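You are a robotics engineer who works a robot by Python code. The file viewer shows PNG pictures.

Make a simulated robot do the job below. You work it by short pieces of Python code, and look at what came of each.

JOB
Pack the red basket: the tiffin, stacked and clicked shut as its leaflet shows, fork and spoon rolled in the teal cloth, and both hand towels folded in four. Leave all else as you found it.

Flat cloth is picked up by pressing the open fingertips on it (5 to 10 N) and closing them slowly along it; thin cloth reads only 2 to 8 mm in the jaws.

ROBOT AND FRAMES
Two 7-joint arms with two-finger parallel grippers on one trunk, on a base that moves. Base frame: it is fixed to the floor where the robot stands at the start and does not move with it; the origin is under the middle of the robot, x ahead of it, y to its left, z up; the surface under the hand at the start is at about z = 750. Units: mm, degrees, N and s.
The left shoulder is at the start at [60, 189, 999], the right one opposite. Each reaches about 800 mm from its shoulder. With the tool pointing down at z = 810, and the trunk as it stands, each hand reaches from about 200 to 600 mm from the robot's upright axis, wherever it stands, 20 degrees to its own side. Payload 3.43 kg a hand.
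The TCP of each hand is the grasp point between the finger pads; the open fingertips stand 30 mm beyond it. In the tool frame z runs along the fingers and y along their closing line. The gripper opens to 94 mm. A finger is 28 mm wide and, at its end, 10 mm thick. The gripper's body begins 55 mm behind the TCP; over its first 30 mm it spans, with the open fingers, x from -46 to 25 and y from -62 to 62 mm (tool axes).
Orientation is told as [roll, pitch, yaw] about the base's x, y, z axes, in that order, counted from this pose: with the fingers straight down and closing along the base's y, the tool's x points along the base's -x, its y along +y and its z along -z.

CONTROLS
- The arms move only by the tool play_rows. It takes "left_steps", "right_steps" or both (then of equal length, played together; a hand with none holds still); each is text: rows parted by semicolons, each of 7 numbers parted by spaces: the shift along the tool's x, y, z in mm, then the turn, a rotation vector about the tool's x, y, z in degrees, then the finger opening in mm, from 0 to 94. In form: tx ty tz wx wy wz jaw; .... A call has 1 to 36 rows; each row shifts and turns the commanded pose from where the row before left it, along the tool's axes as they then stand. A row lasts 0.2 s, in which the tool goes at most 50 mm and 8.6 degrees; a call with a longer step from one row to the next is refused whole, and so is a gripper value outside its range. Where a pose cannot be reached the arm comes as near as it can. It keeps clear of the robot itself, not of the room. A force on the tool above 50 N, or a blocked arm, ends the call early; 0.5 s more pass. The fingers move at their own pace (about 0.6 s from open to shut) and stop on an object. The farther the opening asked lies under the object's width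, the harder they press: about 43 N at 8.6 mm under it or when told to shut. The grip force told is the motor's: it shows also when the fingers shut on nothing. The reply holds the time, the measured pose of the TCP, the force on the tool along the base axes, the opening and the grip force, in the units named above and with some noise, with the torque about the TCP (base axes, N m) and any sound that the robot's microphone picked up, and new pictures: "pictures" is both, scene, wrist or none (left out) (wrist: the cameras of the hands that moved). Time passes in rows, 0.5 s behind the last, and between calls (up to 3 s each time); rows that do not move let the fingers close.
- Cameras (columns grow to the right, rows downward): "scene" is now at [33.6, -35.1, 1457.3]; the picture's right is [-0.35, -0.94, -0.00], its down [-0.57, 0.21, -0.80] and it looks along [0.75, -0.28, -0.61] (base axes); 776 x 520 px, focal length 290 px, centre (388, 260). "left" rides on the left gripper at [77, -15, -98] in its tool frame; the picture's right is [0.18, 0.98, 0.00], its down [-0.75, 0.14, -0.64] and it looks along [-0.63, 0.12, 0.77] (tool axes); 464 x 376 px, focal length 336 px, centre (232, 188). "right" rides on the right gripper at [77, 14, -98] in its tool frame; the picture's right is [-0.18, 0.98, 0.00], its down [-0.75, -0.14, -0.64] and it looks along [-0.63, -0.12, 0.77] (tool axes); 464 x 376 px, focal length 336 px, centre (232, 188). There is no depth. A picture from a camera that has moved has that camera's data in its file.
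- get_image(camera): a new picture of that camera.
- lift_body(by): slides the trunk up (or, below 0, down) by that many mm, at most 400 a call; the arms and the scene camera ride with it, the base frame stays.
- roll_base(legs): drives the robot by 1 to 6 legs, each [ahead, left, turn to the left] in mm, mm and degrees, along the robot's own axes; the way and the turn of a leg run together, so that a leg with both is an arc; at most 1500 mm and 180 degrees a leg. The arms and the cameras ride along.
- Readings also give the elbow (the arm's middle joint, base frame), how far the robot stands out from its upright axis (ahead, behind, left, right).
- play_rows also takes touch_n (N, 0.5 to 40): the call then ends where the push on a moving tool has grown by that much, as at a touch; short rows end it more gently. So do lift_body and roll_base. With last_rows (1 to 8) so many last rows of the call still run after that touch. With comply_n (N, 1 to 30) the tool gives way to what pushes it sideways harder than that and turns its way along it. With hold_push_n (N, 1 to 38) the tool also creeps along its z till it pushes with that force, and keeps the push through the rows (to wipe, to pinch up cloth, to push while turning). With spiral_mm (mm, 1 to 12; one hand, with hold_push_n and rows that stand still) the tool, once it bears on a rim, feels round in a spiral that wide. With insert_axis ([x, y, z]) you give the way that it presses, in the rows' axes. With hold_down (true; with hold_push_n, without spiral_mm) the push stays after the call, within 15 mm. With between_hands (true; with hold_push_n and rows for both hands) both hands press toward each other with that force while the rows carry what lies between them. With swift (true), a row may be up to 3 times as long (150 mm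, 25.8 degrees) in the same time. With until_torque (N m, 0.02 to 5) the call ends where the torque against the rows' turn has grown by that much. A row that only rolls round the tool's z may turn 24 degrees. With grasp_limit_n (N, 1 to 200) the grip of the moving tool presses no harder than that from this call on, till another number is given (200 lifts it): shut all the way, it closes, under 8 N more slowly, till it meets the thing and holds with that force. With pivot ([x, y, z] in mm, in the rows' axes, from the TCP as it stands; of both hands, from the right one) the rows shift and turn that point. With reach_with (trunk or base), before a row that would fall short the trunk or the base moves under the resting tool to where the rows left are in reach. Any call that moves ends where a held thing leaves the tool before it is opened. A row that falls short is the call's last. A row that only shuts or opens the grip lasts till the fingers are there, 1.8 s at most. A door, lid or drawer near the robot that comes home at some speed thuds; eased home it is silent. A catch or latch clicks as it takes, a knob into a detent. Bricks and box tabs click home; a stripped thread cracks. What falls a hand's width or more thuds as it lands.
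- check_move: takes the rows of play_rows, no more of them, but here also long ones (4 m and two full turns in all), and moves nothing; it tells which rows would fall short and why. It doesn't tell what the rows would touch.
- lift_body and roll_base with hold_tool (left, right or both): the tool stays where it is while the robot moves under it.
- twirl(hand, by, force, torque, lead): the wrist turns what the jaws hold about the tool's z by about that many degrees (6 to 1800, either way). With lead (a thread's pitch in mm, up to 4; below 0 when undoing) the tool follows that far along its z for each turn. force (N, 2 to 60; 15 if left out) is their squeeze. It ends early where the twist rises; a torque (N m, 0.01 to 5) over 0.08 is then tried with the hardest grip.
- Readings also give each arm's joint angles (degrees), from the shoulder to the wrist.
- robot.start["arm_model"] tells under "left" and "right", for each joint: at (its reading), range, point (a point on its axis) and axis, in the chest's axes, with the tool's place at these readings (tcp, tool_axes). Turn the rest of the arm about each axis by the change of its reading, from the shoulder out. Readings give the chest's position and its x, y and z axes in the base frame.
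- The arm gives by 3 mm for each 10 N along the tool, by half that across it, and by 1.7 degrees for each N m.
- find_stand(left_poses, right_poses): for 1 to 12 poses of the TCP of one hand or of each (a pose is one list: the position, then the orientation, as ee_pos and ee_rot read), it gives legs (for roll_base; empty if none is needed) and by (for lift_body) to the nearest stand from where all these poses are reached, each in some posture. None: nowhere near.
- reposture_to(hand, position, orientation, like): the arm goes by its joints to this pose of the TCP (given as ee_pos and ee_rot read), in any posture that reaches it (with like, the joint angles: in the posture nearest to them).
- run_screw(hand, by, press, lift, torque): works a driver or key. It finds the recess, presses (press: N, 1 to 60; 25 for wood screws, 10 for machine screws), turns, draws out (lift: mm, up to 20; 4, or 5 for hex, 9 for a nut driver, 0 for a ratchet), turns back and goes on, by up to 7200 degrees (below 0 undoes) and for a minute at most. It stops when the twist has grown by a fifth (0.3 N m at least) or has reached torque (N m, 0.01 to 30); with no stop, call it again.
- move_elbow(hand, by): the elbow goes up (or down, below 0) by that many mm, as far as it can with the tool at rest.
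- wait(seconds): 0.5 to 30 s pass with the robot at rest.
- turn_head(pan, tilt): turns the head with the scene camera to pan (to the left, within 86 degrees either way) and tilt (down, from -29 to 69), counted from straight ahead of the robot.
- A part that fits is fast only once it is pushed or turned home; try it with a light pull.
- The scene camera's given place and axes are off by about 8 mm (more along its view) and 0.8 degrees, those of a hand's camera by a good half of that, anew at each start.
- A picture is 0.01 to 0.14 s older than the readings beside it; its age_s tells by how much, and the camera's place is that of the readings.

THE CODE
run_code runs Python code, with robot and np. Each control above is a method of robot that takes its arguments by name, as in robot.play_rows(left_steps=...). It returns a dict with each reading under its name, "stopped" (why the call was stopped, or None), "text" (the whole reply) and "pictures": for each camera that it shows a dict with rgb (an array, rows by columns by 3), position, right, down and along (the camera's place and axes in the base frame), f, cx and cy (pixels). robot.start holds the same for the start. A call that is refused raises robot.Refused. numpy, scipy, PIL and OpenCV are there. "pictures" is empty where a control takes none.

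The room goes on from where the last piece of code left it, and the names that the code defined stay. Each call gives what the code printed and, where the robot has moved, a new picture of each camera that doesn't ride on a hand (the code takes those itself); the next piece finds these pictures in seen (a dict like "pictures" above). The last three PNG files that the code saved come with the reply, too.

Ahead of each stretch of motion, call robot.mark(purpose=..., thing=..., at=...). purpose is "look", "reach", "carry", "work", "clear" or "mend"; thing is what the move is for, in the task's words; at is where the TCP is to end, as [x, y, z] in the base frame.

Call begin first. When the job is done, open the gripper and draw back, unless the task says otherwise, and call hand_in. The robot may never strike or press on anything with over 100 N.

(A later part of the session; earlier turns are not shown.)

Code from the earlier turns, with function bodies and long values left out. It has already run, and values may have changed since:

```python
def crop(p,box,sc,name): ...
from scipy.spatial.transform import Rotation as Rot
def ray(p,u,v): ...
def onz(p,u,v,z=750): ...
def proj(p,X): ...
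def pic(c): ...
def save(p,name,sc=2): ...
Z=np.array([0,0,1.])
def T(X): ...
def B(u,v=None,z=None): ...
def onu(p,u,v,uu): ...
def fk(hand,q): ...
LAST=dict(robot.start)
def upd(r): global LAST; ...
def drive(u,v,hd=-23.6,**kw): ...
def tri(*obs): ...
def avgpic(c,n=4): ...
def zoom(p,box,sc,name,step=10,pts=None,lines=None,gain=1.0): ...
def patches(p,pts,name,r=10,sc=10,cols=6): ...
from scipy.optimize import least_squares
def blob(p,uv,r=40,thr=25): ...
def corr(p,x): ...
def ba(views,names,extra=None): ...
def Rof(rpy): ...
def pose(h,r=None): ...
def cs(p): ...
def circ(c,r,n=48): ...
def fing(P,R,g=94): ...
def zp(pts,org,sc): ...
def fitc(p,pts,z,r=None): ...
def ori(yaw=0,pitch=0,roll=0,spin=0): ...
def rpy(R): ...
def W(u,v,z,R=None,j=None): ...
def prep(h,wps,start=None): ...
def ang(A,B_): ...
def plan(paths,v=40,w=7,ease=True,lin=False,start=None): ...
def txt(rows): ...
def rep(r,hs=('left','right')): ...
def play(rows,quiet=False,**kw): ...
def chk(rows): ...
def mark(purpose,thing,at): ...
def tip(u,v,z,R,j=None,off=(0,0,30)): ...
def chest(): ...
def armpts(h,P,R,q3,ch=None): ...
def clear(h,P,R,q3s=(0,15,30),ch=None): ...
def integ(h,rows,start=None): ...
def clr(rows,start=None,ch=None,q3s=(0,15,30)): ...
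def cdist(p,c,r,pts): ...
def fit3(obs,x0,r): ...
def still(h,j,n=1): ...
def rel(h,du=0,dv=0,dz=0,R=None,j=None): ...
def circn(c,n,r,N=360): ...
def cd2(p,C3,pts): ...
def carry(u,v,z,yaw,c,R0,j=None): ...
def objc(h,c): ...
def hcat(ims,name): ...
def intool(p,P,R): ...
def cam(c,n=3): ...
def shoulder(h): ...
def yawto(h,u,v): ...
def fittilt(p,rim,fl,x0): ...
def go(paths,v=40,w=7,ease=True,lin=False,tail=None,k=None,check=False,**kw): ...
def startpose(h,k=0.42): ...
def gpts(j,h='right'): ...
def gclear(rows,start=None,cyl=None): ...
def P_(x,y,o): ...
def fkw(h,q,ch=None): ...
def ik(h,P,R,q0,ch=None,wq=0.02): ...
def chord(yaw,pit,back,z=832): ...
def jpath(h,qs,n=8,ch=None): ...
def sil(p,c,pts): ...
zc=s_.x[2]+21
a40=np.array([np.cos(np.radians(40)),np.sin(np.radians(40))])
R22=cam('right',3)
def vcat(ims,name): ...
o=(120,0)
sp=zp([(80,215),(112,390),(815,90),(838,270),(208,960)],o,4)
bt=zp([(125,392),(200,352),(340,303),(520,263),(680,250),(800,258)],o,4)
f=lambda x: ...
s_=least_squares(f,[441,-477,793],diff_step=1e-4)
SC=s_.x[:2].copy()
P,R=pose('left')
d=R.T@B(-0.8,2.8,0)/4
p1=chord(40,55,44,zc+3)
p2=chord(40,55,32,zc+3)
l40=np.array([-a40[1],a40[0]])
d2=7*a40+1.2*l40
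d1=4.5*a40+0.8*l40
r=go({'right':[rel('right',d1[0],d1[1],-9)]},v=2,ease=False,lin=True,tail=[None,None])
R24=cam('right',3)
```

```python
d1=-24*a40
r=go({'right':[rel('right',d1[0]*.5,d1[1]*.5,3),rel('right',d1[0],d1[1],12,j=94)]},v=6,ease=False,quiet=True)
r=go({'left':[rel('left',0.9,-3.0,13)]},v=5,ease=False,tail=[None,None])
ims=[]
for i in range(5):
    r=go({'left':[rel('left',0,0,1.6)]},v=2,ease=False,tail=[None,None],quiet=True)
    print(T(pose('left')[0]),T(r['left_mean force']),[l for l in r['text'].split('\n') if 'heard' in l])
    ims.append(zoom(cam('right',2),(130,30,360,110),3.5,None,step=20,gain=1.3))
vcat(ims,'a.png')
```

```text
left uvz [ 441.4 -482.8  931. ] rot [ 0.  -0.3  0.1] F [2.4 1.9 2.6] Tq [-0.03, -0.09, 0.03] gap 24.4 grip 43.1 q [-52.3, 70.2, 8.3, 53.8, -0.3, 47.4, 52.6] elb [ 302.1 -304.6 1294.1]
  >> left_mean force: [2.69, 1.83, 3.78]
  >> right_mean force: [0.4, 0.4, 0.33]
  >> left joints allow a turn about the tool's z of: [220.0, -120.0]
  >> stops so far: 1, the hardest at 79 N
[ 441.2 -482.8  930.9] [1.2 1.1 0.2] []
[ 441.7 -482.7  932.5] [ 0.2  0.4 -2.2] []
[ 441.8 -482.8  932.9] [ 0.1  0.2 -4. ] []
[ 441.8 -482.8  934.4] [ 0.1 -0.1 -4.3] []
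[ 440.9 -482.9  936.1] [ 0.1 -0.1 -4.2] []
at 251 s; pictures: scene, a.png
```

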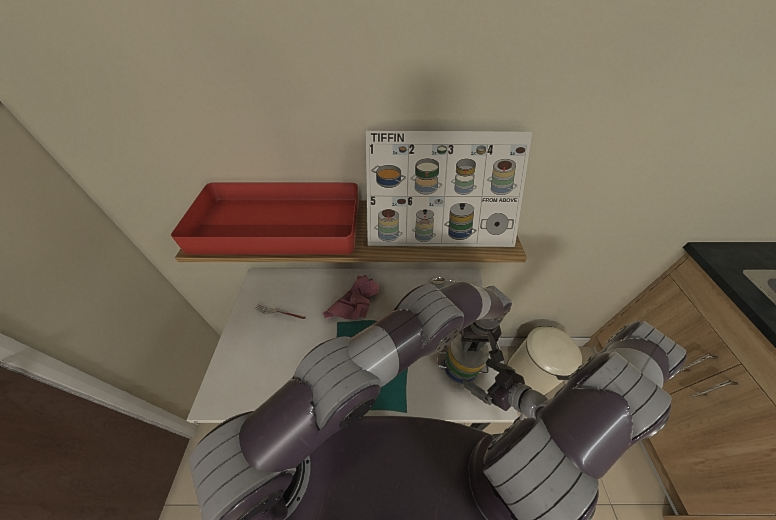

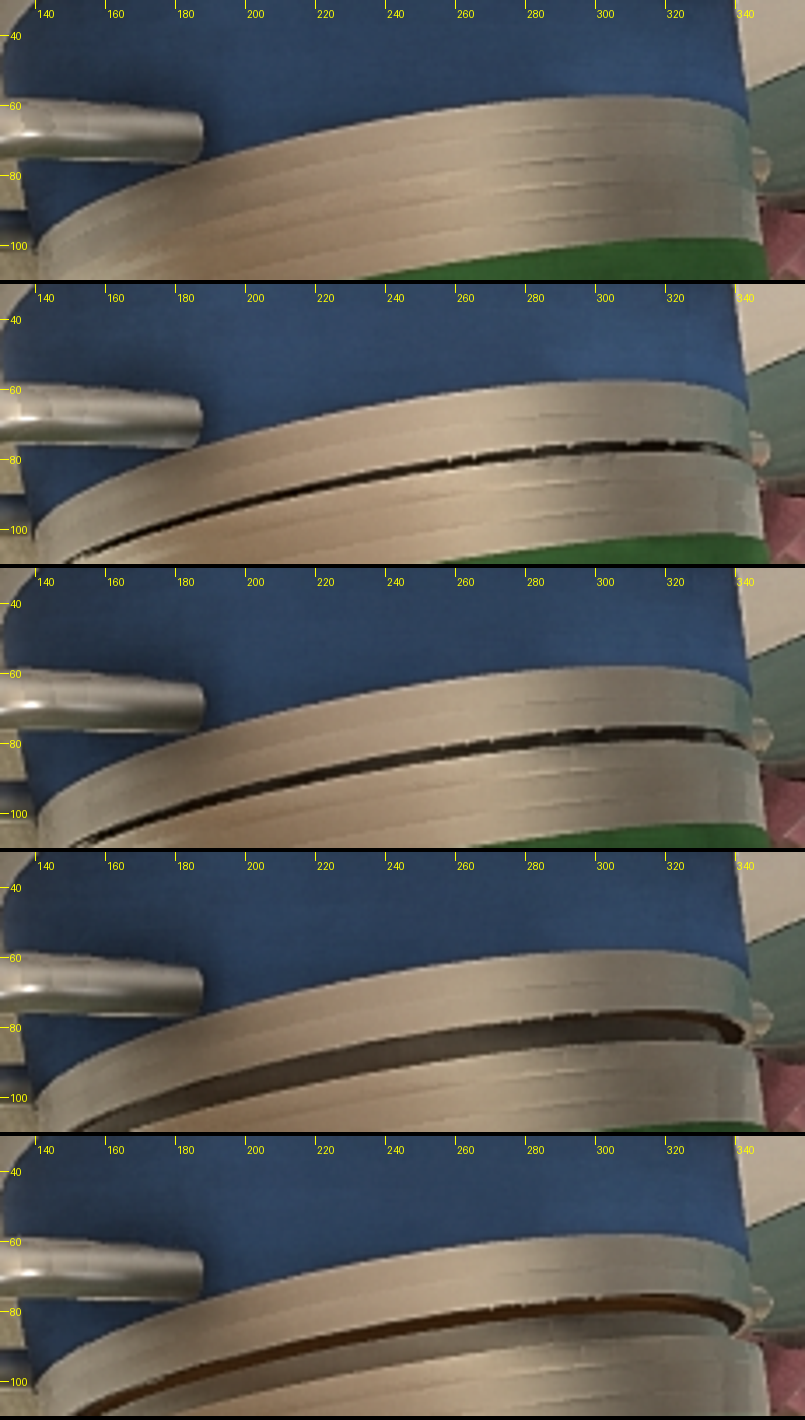

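```python
Rk=pose('left')[1];P0=T(pose('left')[0])
mark('mend','tiffin',(P0[0],P0[1],931))
r=go({'left':[W(P0[0],P0[1],965,Rk),W(P0[0]+10,P0[1]+120,990,Rk),W(P0[0]+15,P0[1]+240,1000,Rk)]},v=[12,30,30],check=True,quiet=True)
R25=cam('right',3);zoom(R25,(0,0,464,376),2,'a.png',step=20,gain=1.3)
r=go({'left':[W(P0[0]+10,P0[1]+120,990,Rk),W(P0[0],P0[1],965,Rk),W(P0[0]+.4,P0[1],942,Rk)]},v=[30,30,10],check=True)
R26=cam('right',3);zoom(R26,(100,0,400,200),4,'b.png',step=20,gain=1.3)
```

```text
left clear min 95 at row 11 of 12, end 95; wrist dist max 544
left clear min 95 at row 0 of 12, end 110; wrist dist max 545
left uvz [ 441.4 -482.9  941.8] rot [0. 0. 0.] F [ 0.1  0.2 -4.5] Tq [-0.04, 0.02, 0.0] gap 24.4 grip 43.4 q [-52.2, 67.8, 9.9, 54.0, 0.1, 48.2, 52.2] elb [ 301.3 -302.6 1301.9]
  >> left joints allow a turn about the tool's z of: [220.0, -120.0]
  >> stops so far: 1, the hardest at 79 N
at 257 s; pictures: scene, a.png, b.png
```

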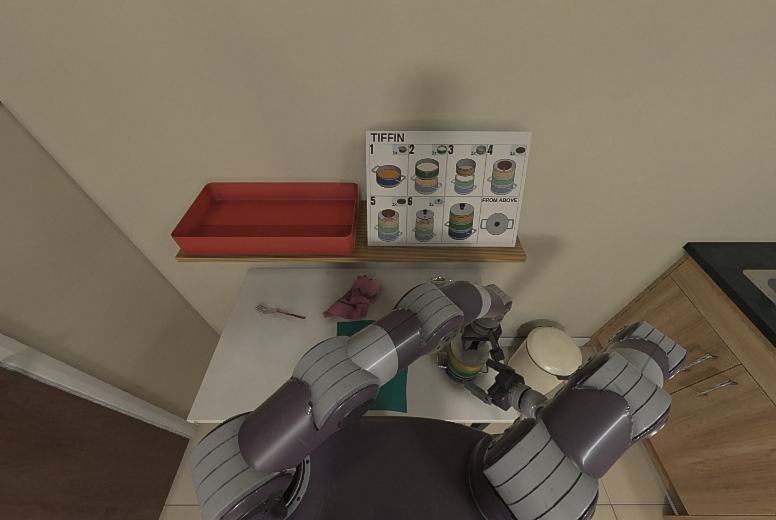

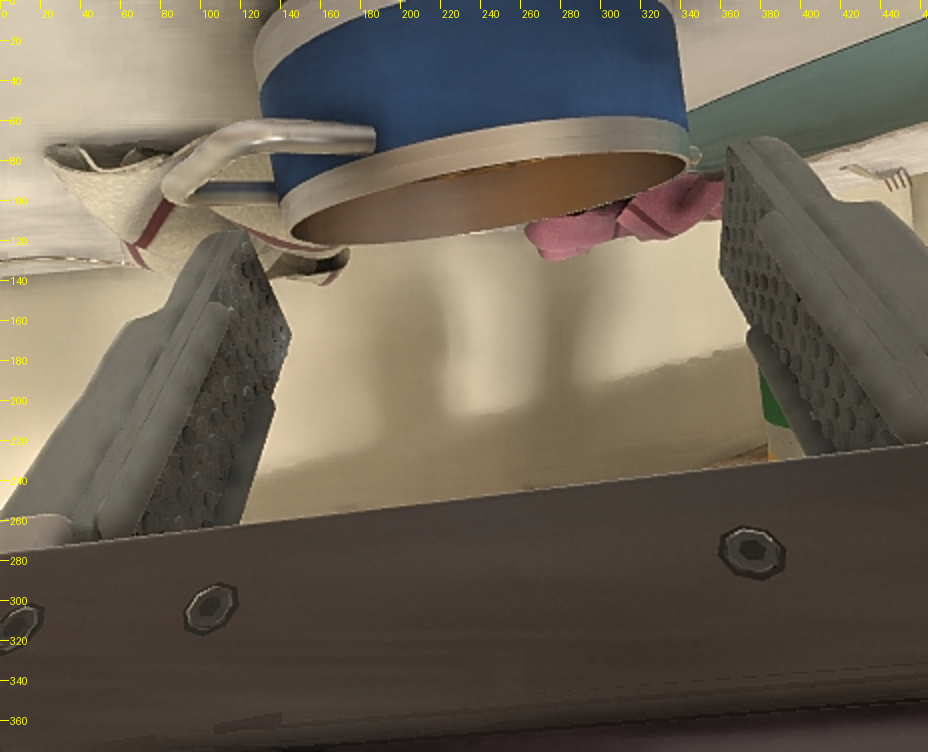

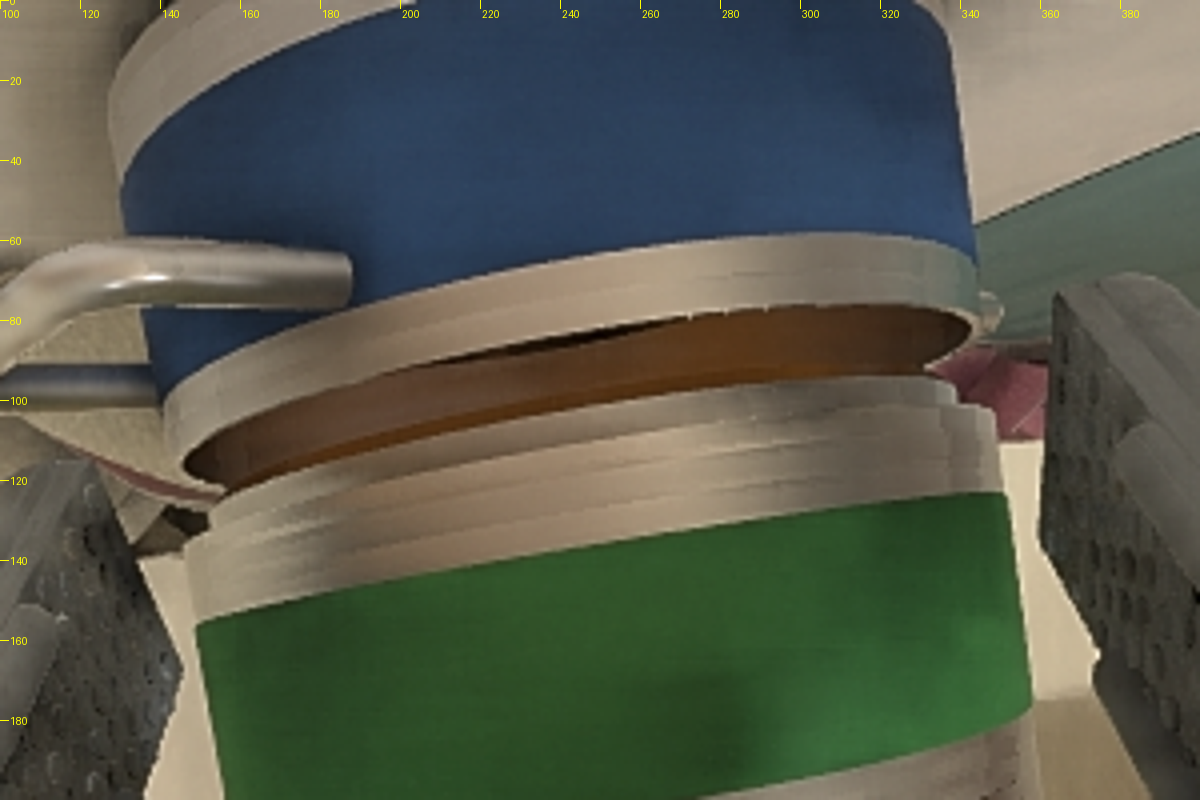

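```python
r=go({'left':[W(P0[0]+.4,P0[1],926,Rk)]},v=2.5,ease=False,touch_n=6)
SC=SC+[0.7,-0.3]
p1=chord(40,55,42,zc+3);p2=chord(40,55,35.5,zc+3)
r=go({'right':[(p1[0]+B(*l40,0)*1.5,p1[1],84),(p2[0]+B(*l40,0)*1.5,p2[1],84)]},v=[6,2.5],ease=False,tail=[None])
P,R=pose('left');d=R.T@B(-0.8,2.6,0)/5
r=play({'left':[[d[0],d[1],0,0,0,0,0]]*5+[[0]*7]*4},hold_push_n=28);rep(r,['right'])
zoom(cam('right',3),(100,0,400,200),3,'b.png',step=20,gain=1.3)
```

```text
left uvz [ 441.3 -482.9  932.3] rot [0.  0.1 0. ] F [ 0.   0.4 -2.3] Tq [-0.0, 0.03, 0.0] gap 24.4 grip 43.5 q [-52.2, 69.3, 9.8, 53.0, 0.1, 47.8, 52.1] elb [ 302.5 -303.3 1294.3]
  >> left joints allow a turn about the tool's z of: [220.0, -120.0]
  >> stops so far: 1, the hardest at 79 N
  >> stopped in row 7 (left hand): the force on the tool changed by as much as was asked; the commanded pose now lies on the row's line, as far along as the tool got
STOPPED stopped in row 7 (left hand): the force on the tool changed by as much as was asked; the commanded pose now lies on the row's line, as far along as the tool got
right uvz [ 388.3 -521.3  838.6] rot [  0.3 -55.   39.3] F [-1.2 -4.   0. ] Tq [-0.09, 0.08, -0.27] gap 84.2 grip 1.6 q [52.6, 78.2, 18.6, 105.1, -77.3, -57.1, -26.4] elb [ 299.6 -680.8 1222.1]
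  >> right joints allow a turn about the tool's z of: [200.0, -150.0]
  >> stops so far: 1, the hardest at 79 N
left uvz [ 441.7 -481.4  930.7] rot [-0.1 -0.3  0. ] F [ 0.8  5.9 24. ] Tq [0.22, -0.0, 0.0] gap 24.4 grip 43.0 q [-52.1, 69.6, 9.9, 52.7, -0.2, 47.5, 52.3] elb [ 302.7 -303.2 1291.9]
  >> left_mean force: [3.29, 4.74, 23.18]
  >> right_mean force: [-1.0, -4.08, -0.69]
  >> left joints allow a turn about the tool's z of: [220.0, -120.0]
  >> stops so far: 1, the hardest at 79 N
right uvz [ 388.5 -521.   838.6] rot [  0.3 -55.   39.4] F [ 0.9 -4.2 -1.6] Tq [-0.08, 0.15, -0.25] gap 84.2 grip 1.7 q [52.5, 78.4, 18.4, 104.8, -77.4, -57.0, -26.0] elb [ 300.6 -680.7 1221.1]
  >> left_mean force: [3.29, 4.74, 23.18]
  >> right_mean force: [-1.0, -4.08, -0.69]
  >> left joints allow a turn about the tool's z of: [220.0, -120.0]
  >> stops so far: 1, the hardest at 79 N
at 262 s; pictures: scene, b.png
```

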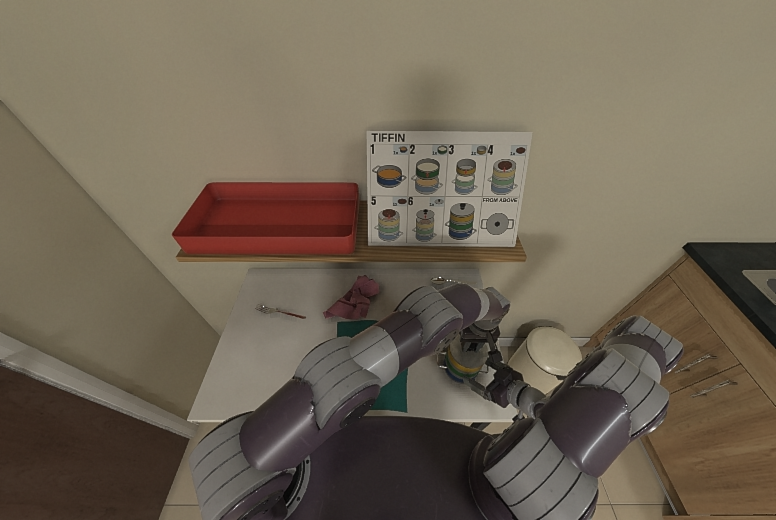

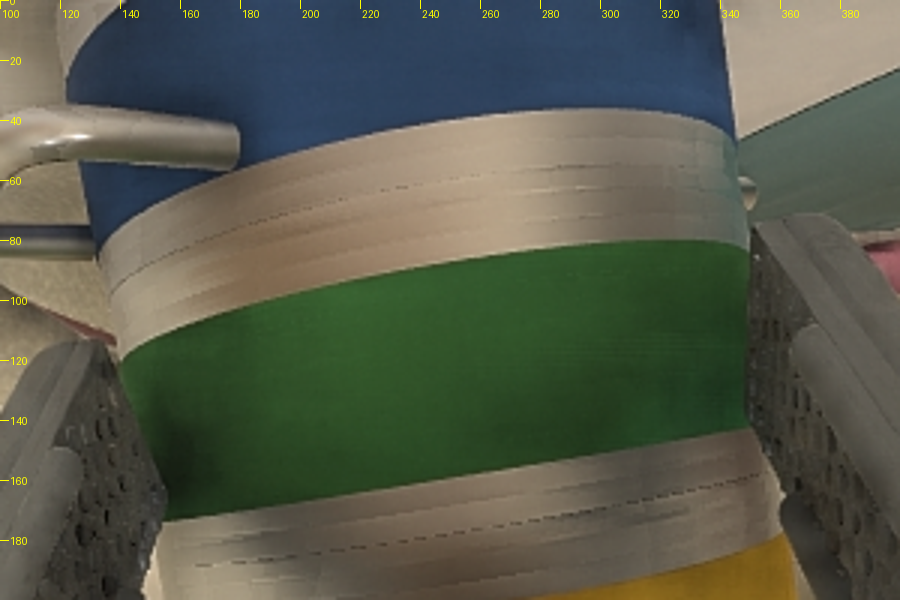

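```python
d1=-14*a40
r=go({'right':[rel('right',d1[0],d1[1],0,j=94)]},v=5,ease=False,quiet=True)
r=go({'left':[rel('left',0.5,-2.4,8.5)]},v=5,ease=False,tail=[None])
r=play({'left':[[0,0,0,0,0,4,0]]*9+[[0]*7]*2},until_torque=0.45)
zoom(cam('right',3),(0,0,464,376),2,'b.png',step=20,gain=1.3)
```

```text
left uvz [ 441.4 -482.8  930.9] rot [-0.1 -0.2  0.1] F [0.6 3.5 5.6] Tq [0.05, -0.06, 0.03] gap 24.4 grip 43.1 q [-52.2, 69.6, 9.8, 52.6, -0.2, 47.6, 52.4] elb [ 301.7 -303.5 1292.1]
  >> left joints allow a turn about the tool's z of: [220.0, -120.0]
  >> stops so far: 1, the hardest at 79 N
left uvz [ 441.3 -483.1  930.7] rot [ -0.1  -0.1 -35.3] F [-0.2  0.   6.1] Tq [0.04, 0.03, 0.2] gap 24.4 grip 43.6 q [-52.2, 69.6, 10.0, 52.4, 0.2, 47.7, 16.7] elb [ 302.6 -303.2 1292. ]
  >> left_mean force: [-0.25, 0.3, 6.15]
  >> right_mean force: [0.52, 0.36, 0.39]
  >> left joints allow a turn about the tool's z of: [190.0, -150.0]
  >> stops so far: 1, the hardest at 79 N
at 266 s; pictures: scene, b.png
```

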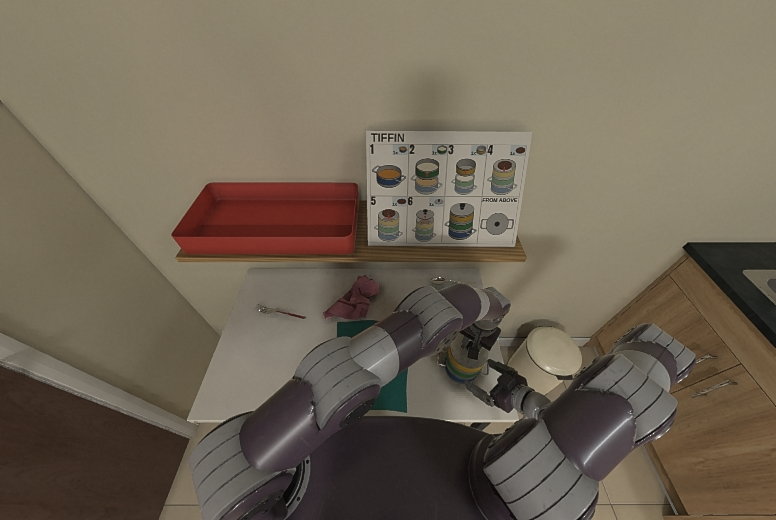

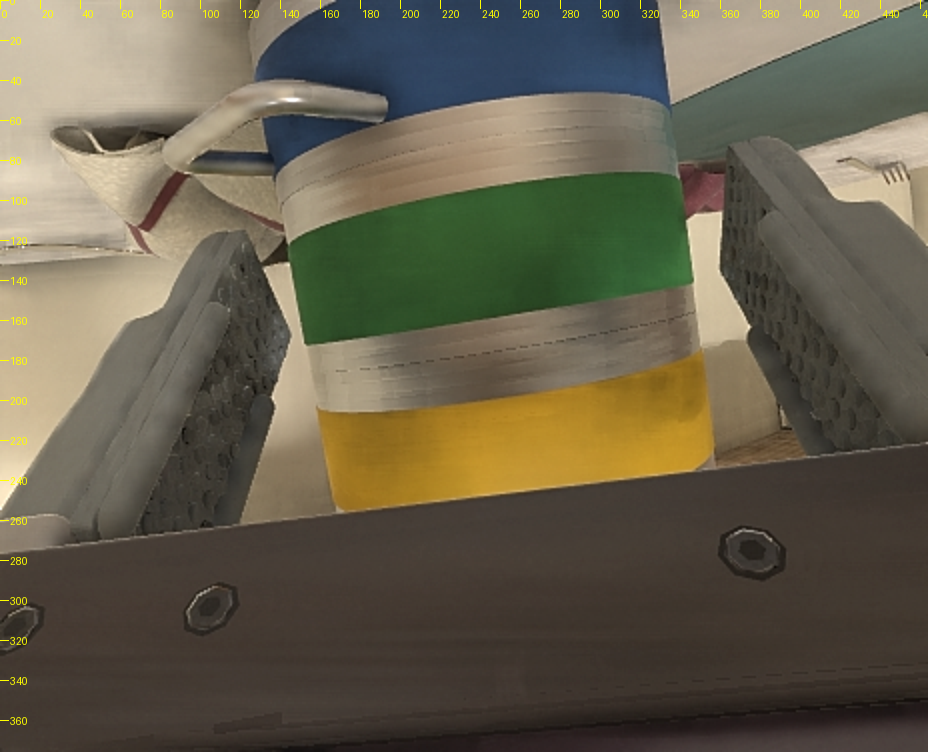

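```python
mark('mend','tiffin lid',(441,-483,935))
a15=np.array([np.cos(np.radians(15)),np.sin(np.radians(15))]);l15=np.array([-a15[1],a15[0]])
SC=np.array([441.5,-476.6])
p0=chord(28,55,66,822);p1=chord(15,55,60,810)
rows=plan({'right':[(p0[0],p0[1],60),(p1[0],p1[1],40)],'left':[rel('left',0,-0.3,5,ori(-52)),rel('left',0,-0.3,7,ori(-75))]},v=10,w=6)
gclear({'right':rows['right']},cyl=[[441.5,-476.6,55,892]]);c=chk(rows)
Q=np.vstack([T(P+gpts(x[6])@R.T) for (P,R),x in zip(integ('right',rows['right']),rows['right'])])
m=(Q[:,0]>410)&(Q[:,1]>-566)&(Q[:,1]<-520);print('lowest over handle',Q[m,2].min() if m.any() else None,Q[:,2].min())
```

```text
right gap to stack per row [13, 13, 15, 15, 13, 11, 9, 8] lowest 783
8 rows: every row is in reach
lowest over handle 808.7126321240942 782.9875331535696
at 266 s; pictures: scene
```

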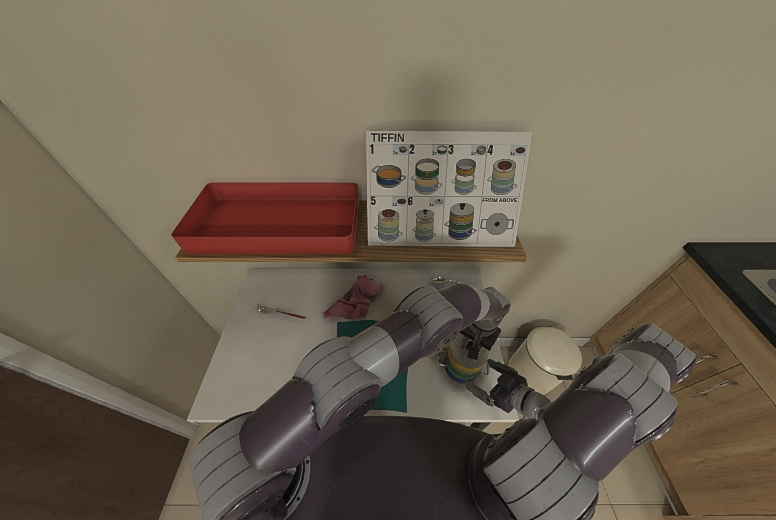

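```python
r=play(rows)
def heard(r): return [l for l in r['text'].split('\n') if l.startswith('heard')]
def brief(r):
    for h in('left','right'):
        print(' ',h,T(pose(h)[0]),'F',T(r.get(h+'_mean force',r[h+'_ft_force'])),'Tq',np.round(T(r[h+'_ft_torque']),2).tolist(),'gap',r[h+'_finger_gap'],end=' |')
    print(heard(r),r['stopped'] or '')
r=go({'right':[rel('right',*(10*a15),0)]},v=3,ease=False,tail=[None],quiet=True);brief(r)
ims=[zoom(cam('right',2),(0,0,464,260),1.3,None,step=50,gain=1.3)]
for i in range(3):
    r=go({'right':[rel('right',*(3.5*a15),0)]},v=1.8,ease=False,tail=[None],quiet=True);brief(r)
    ims.append(zoom(cam('right',2),(0,0,464,260),1.3,None,step=50,gain=1.3))
    if heard(r) or r['stopped']: break
vcat(ims,'a.png')
```

```text
right uvz [ 352.  -499.5  817.1] rot [ -0.1 -54.7  15.1] F [-0.1  0.7  0.1] Tq [-0.05, -0.0, -0.08] gap 38.9 grip 0.1 q [53.9, 84.0, 31.2, 107.1, -51.4, -76.9, -40.4] elb [ 280.7 -667.5 1159.8]
left uvz [ 441.2 -483.3  933.9] rot [  0.    0.2 -75.7] F [ 0.1  0.1 -4.6] Tq [-0.05, 0.01, 0.0] gap 24.4 grip 43.0 q [-52.3, 69.1, 10.1, 52.5, -0.1, 48.3, -23.4] elb [ 301.9 -303.6 1294.9]
  >> left joints allow a turn about the tool's z of: [150.0, -190.0]
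  >> right joints allow a turn about the tool's z of: [210.0, -140.0]
  >> stops so far: 1, the hardest at 79 N
  left [ 441.4 -482.6  933.3] F [ 2.6  1.6 -4.6] Tq [0.14, -0.25, -0.02] gap 24.4 |  right [ 360.7 -497.8  817. ] F [-2.8 -1.9  0.2] Tq [-0.06, 0.05, -0.18] gap 39.3 |[] 
  left [ 441.9 -482.7  933.6] F [ 3.6  1.5 -4.2] Tq [0.12, -0.38, -0.04] gap 24.4 |  right [ 363.3 -496.7  817. ] F [-4.6 -1.4  0. ] Tq [-0.06, 0.04, -0.09] gap 39.3 |[] 
  left [ 442.3 -482.6  934.3] F [ 4.2  2.1 -2.4] Tq [0.19, -0.39, -0.05] gap 24.4 |  right [ 366.3 -495.5  817.2] F [-4.5 -1.3 -0.1] Tq [-0.08, 0.05, -0.12] gap 39.3 |[] 
  left [ 442.7 -482.7  934.8] F [ 5.8  3.  -2. ] Tq [0.29, -0.65, -0.07] gap 24.4 |  right [ 369.2 -495.2  817.3] F [-6.9 -1.9 -0.4] Tq [-0.09, 0.08, -0.11] gap 39.3 |[]
at 273 s; pictures: scene, a.png
```

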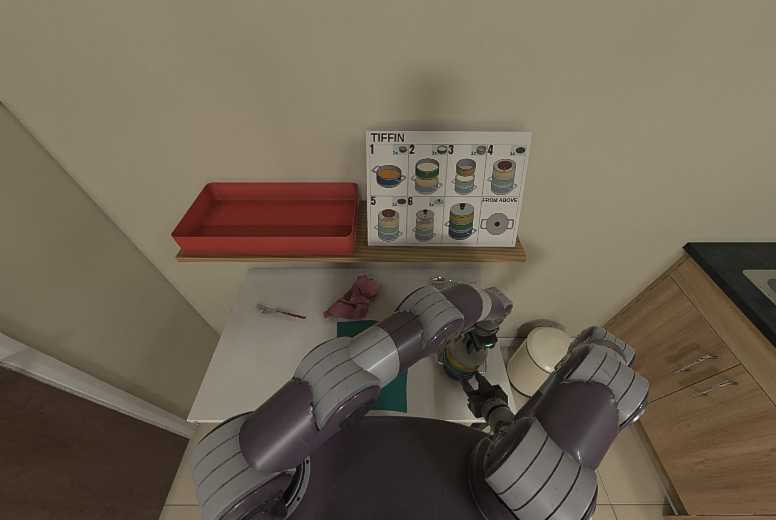

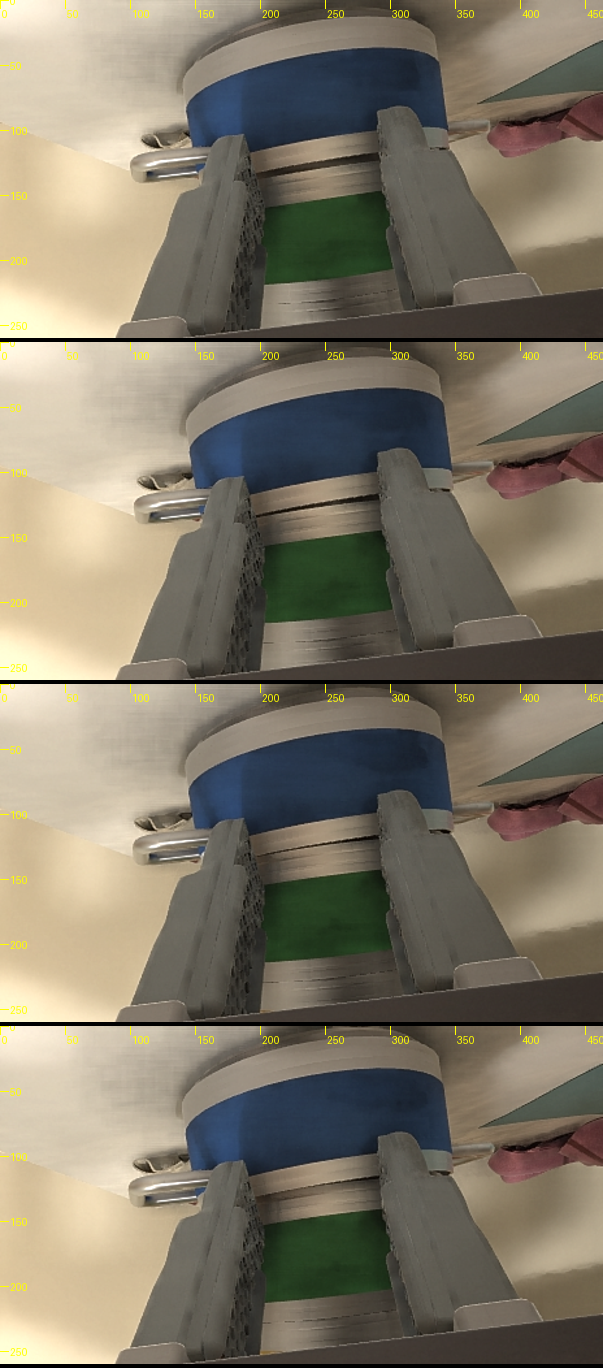

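```python
def turn(h,axis_uvz,deg,piv=(0,0,0),dz=0):
    P,R=pose(h);Rr=Rot.from_rotvec(B(*axis_uvz)*deg,degrees=True).as_matrix();c=P+R@np.array(piv,float)
    return (c+Rr@(P-c)+Z*dz,Rr@R,None)
ims=[]
for i in range(3):
    r=go({'left':[turn('left',(*l15,0),2.2,(0,0,10),1.0)]},v=2,w=1.2,ease=False,tail=[None],quiet=True);brief(r)
    ims.append(zoom(cam('left',2),(0,0,464,260),1.3,None,step=50,gain=1.3))
    if heard(r) or r['stopped']: break
vcat(ims,'a.png');zoom(cam('right',2),(0,0,464,260),2,'b.png',step=50,gain=1.3)
```

```text
left [ 444.2 -482.6  935.8] F [ 6.5  3.5 -3. ] Tq [0.35, -0.74, -0.06] gap 24.4 |  right [ 369.4 -495.2  817.2] F [-7.2 -2.  -0.4] Tq [-0.08, 0.08, -0.11] gap 39.3 |[] 
  left [ 444.3 -483.2  937.1] F [ 7.9  2.7 -3.8] Tq [0.25, -0.88, -0.07] gap 24.4 |  right [ 369.  -495.3  817.2] F [-8.  -1.9 -0.5] Tq [-0.09, 0.07, -0.09] gap 39.3 |[] 
  left [ 445.5 -482.5  937.3] F [ 8.1  2.4 -4. ] Tq [0.21, -0.88, -0.07] gap 24.4 |  right [ 368.9 -495.2  817.3] F [-8.1 -1.6 -0.3] Tq [-0.09, 0.07, -0.06] gap 39.3 |[]
at 275 s; pictures: scene, a.png, b.png
```

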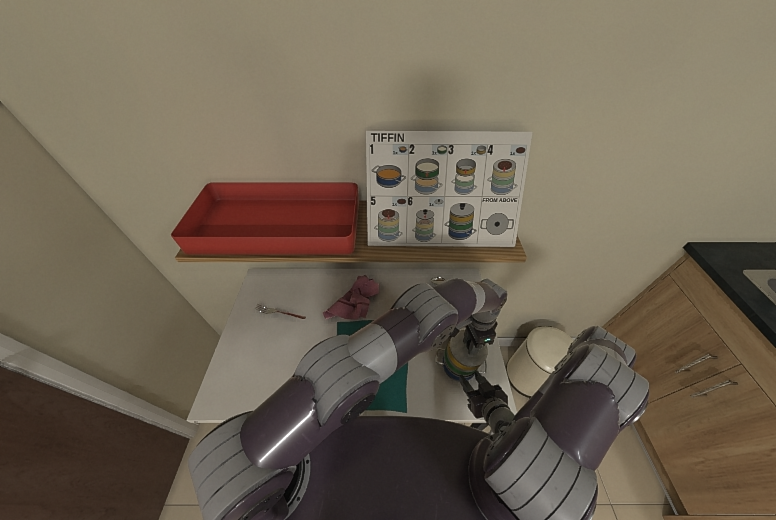

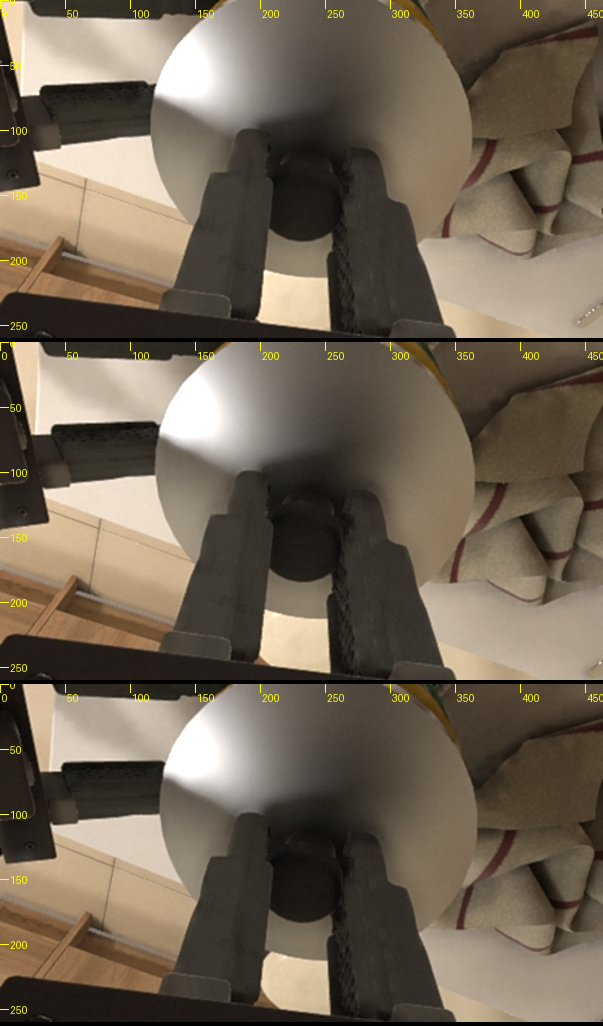

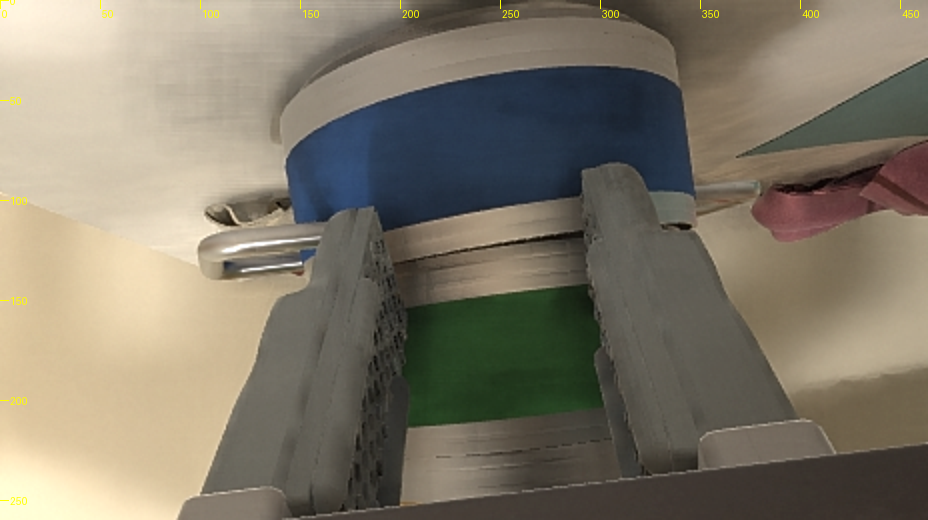

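```python
r=go({'left':[W(443.5,-482.5,935,ori(-75))],'right':[rel('right',*(-5*a15),0)]},v=2,w=1.5,ease=False,tail=[None],quiet=True);brief(r)
R27=cam('right',2);L27=cam('left',2)
hcat([zoom(R27,(0,0,464,376),1.5,None,step=50,gain=1.3),zoom(L27,(0,0,464,376),1.5,None,step=50,gain=1.3)],'a.png')
```

```text
left [ 441.  -483.1  937.1] F [ 2.1 -0.2  2.7] Tq [-0.09, 0.13, 0.02] gap 24.4 |  right [ 366.9 -495.1  816.6] F [0.2 0.5 0.2] Tq [-0.04, 0.05, -0.05] gap 38.9 |[]
at 277 s; pictures: scene, a.png
```

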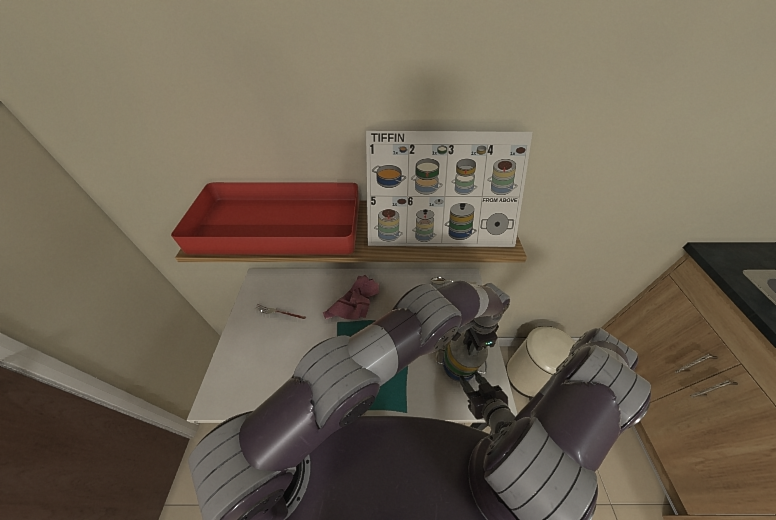

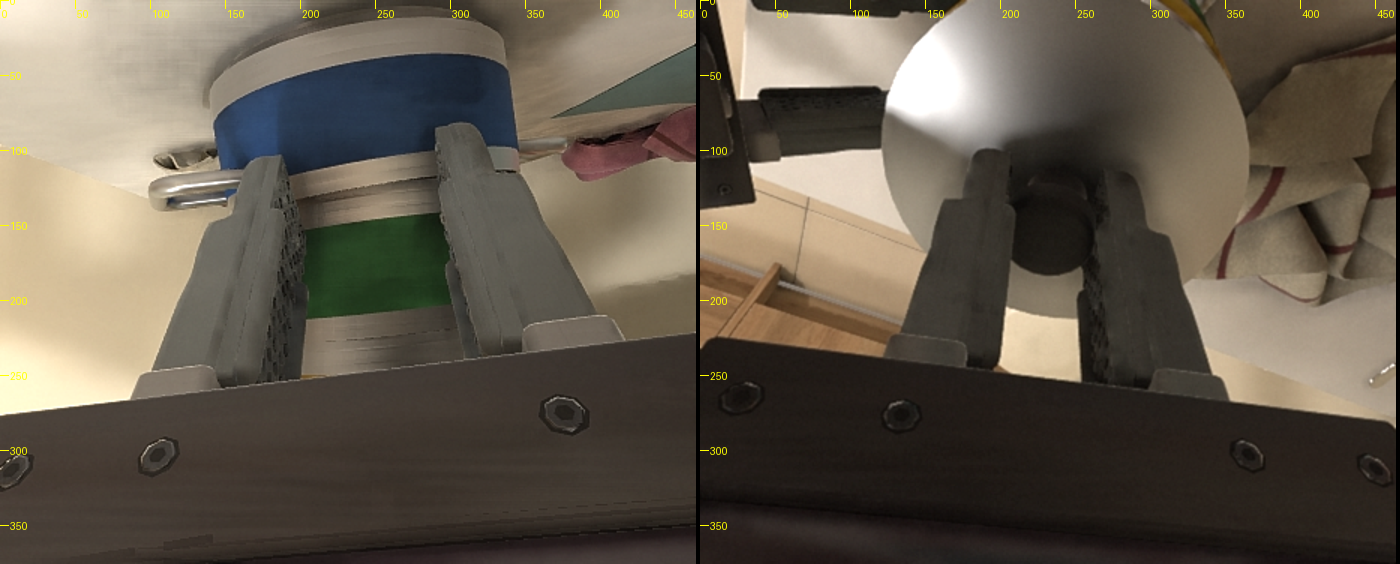

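```python
r=go({'left':[rel('left',3,1,0,j=30),rel('left',6,1.5,2,j=46)],'right':[rel('right',*(-8*a15),0),rel('right',*(-25*a15),5,j=90)]},v=[3,6],ease=False,tail=[None,None],quiet=True);brief(r)
R28=cam('right',3);L28=cam('left',3)
zoom(R28,(100,0,400,250),4,'a.png',step=20,gain=1.3);zoom(L28,(90,0,380,250),4,'b.png',step=20,gain=1.3)
```

```text
left [ 445.8 -481.4  936. ] F [0.1 0.1 0.3] Tq [-0.03, 0.02, 0.0] gap 45.5 |  right [ 342.3 -502.3  822.3] F [-0.3  0.6  0.3] Tq [-0.04, 0.02, -0.06] gap 90.1 |[]
at 278 s; pictures: scene, a.png, b.png
```

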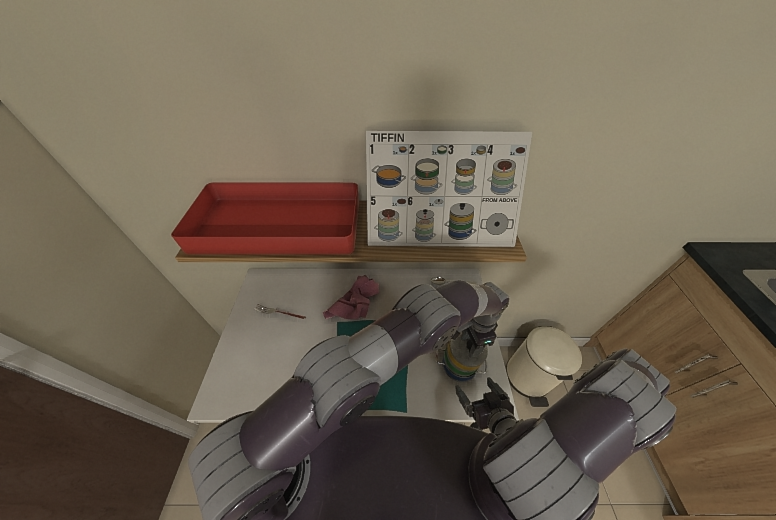

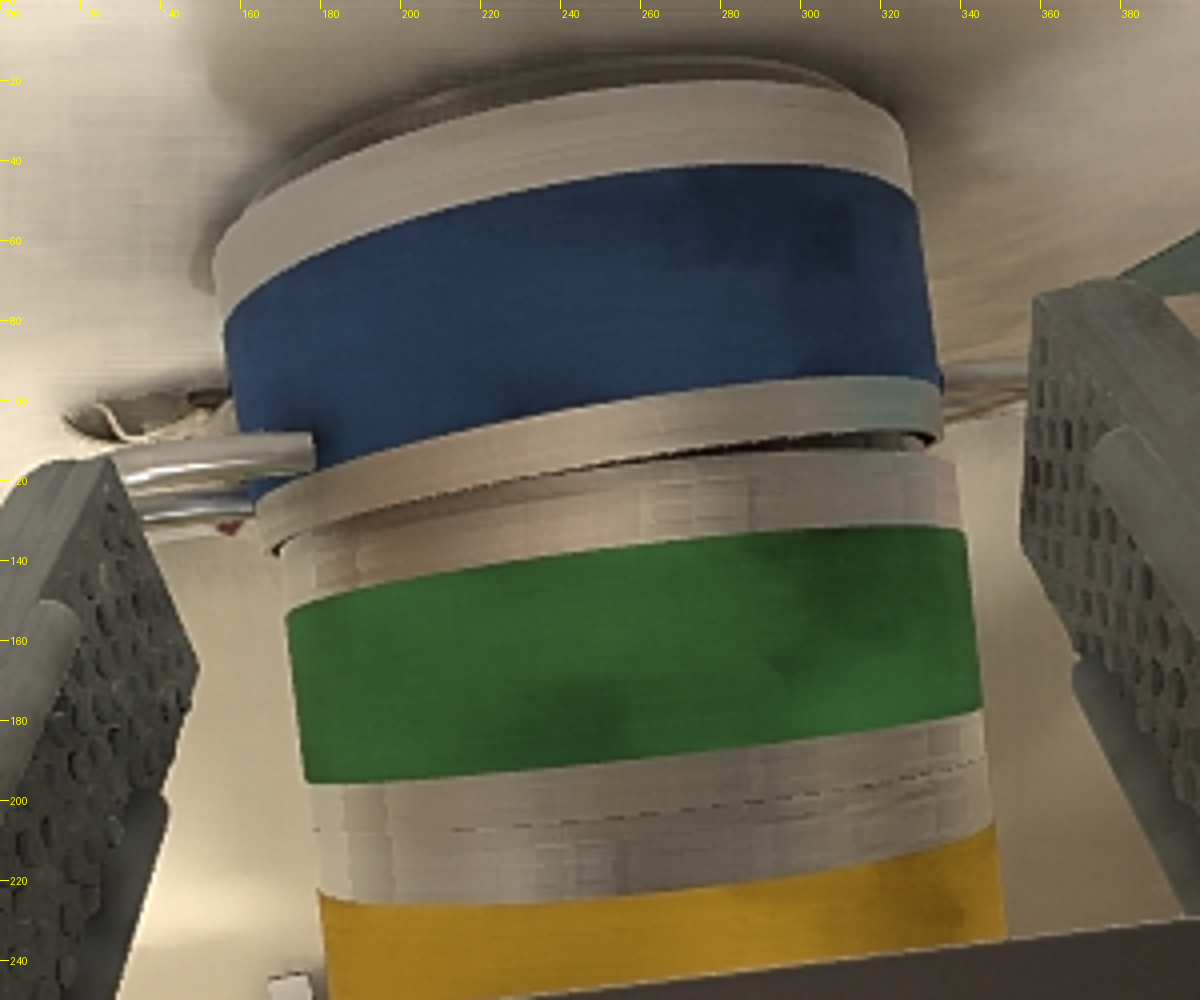

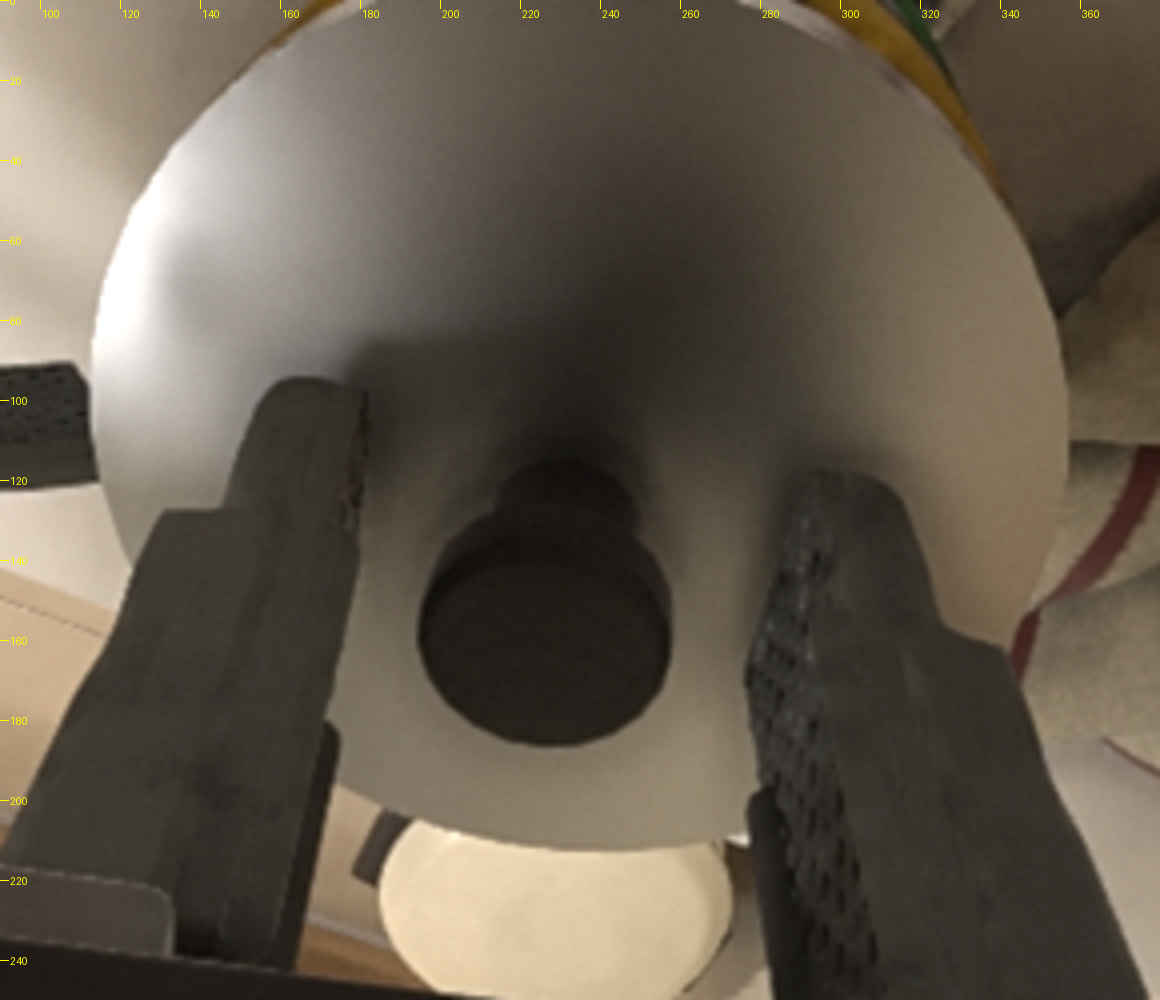

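```python
kn=zp([(418,640),(450,715),(545,746),(640,710),(670,635),(640,580),(545,555),(450,580)],(90,0),4)
kc,e=fit3([(L28,kn)],[445,-481,925],12.6);print(kc,e)
l28=zp([(300,35),(200,120),(110,270),(92,400),(125,560),(350,790),(470,835),(600,852),(720,842),(1030,610),(1070,420),(1040,280),(960,140),(860,55)],(90,0),4)
def f(x):
    n=B(x[3]/57.3,x[4]/57.3,1);n/=np.linalg.norm(n);c=B(*x[:3])
    return np.r_[cd2(L28,circn(c,n,55),l28),cd2(L28,circn(c+n*26.5,n,12.6),kn)]
s_=least_squares(f,[445,-481,897,-3,0.1],diff_step=1e-4,x_scale=1);print(s_.x,s_.fun)
x=s_.x;kx=x[:2]+22*x[3:5]/57.3;print(kx)
```

```text
[ 443.4 -485.6  922.7] 1.06
[ 443.9 -482.6  898.5   -2.2   -3.1] [-0.5  0.7  0.4  0.7 -0.4  0.   0.1  0.  -0.6  0.   0.7  0.8 -1.  -1.  -0.5 -1.4  0.6  1.9 -0.3 -1.3  2.1  0.8]
[ 443.  -483.8]
at 278 s; pictures: none, as the robot has not moved
```

```python
print(LAST.keys())
ps={c:cam(c,4) for c in ['scene','left','right']}
from PIL import Image
Image.fromarray(np.clip(ps['scene']['rgb'],0,255).astype(np.uint8)).resize((1552,1040),Image.LANCZOS).save('s.png')
Image.fromarray(np.hstack([np.clip(ps['left']['rgb'],0,255),np.clip(ps['right']['rgb'],0,255)]).astype(np.uint8)).resize((1856,752),Image.LANCZOS).save('h.png')
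```

```text
dict_keys(['stopped', 'text', 'time', 'left_ee_pos', 'left_ee_rot', 'left_ft_force', 'left_ft_torque', 'left_finger_gap', 'left_gripper_force', 'left_joint angles', 'left_elbow', 'right_ee_pos', 'right_ee_rot', 'right_ft_force', 'right_ft_torque', 'right_finger_gap', 'right_gripper_force', 'right_joint angles', 'right_elbow', 'trunk travel left (down, up)', 'robot x, y, heading', 'stands out', 'chest position', 'chest axes', 'head pan, tilt', 'pictures', 'arm_model', "left joints allow a turn about the tool's z of", 'left_mean force', 'right_mean force', 'stopped in row 9 (left hand)', 'stopped in row 5 (left hand)', "right joints allow a turn about the tool's z of", 'heard', 'stopped in row 8 (right hand)', 'stopped in row 7 (right hand)', 'stops so far', 'stopped in row 6 (right hand)', 'stopped in row 3 (right hand)', 'left hand out of reach, approached as far as the arm can', 'stopped in row 6 (left hand)', 'the left tool went since the first touch', 'stopped in row 8 (left hand)', 'stopped in row 10 (right hand)', 'stopped in row 1 (right hand)', 'stopped in row 7 (left hand)'])
at 278 s; pictures: s.png, h.png
```

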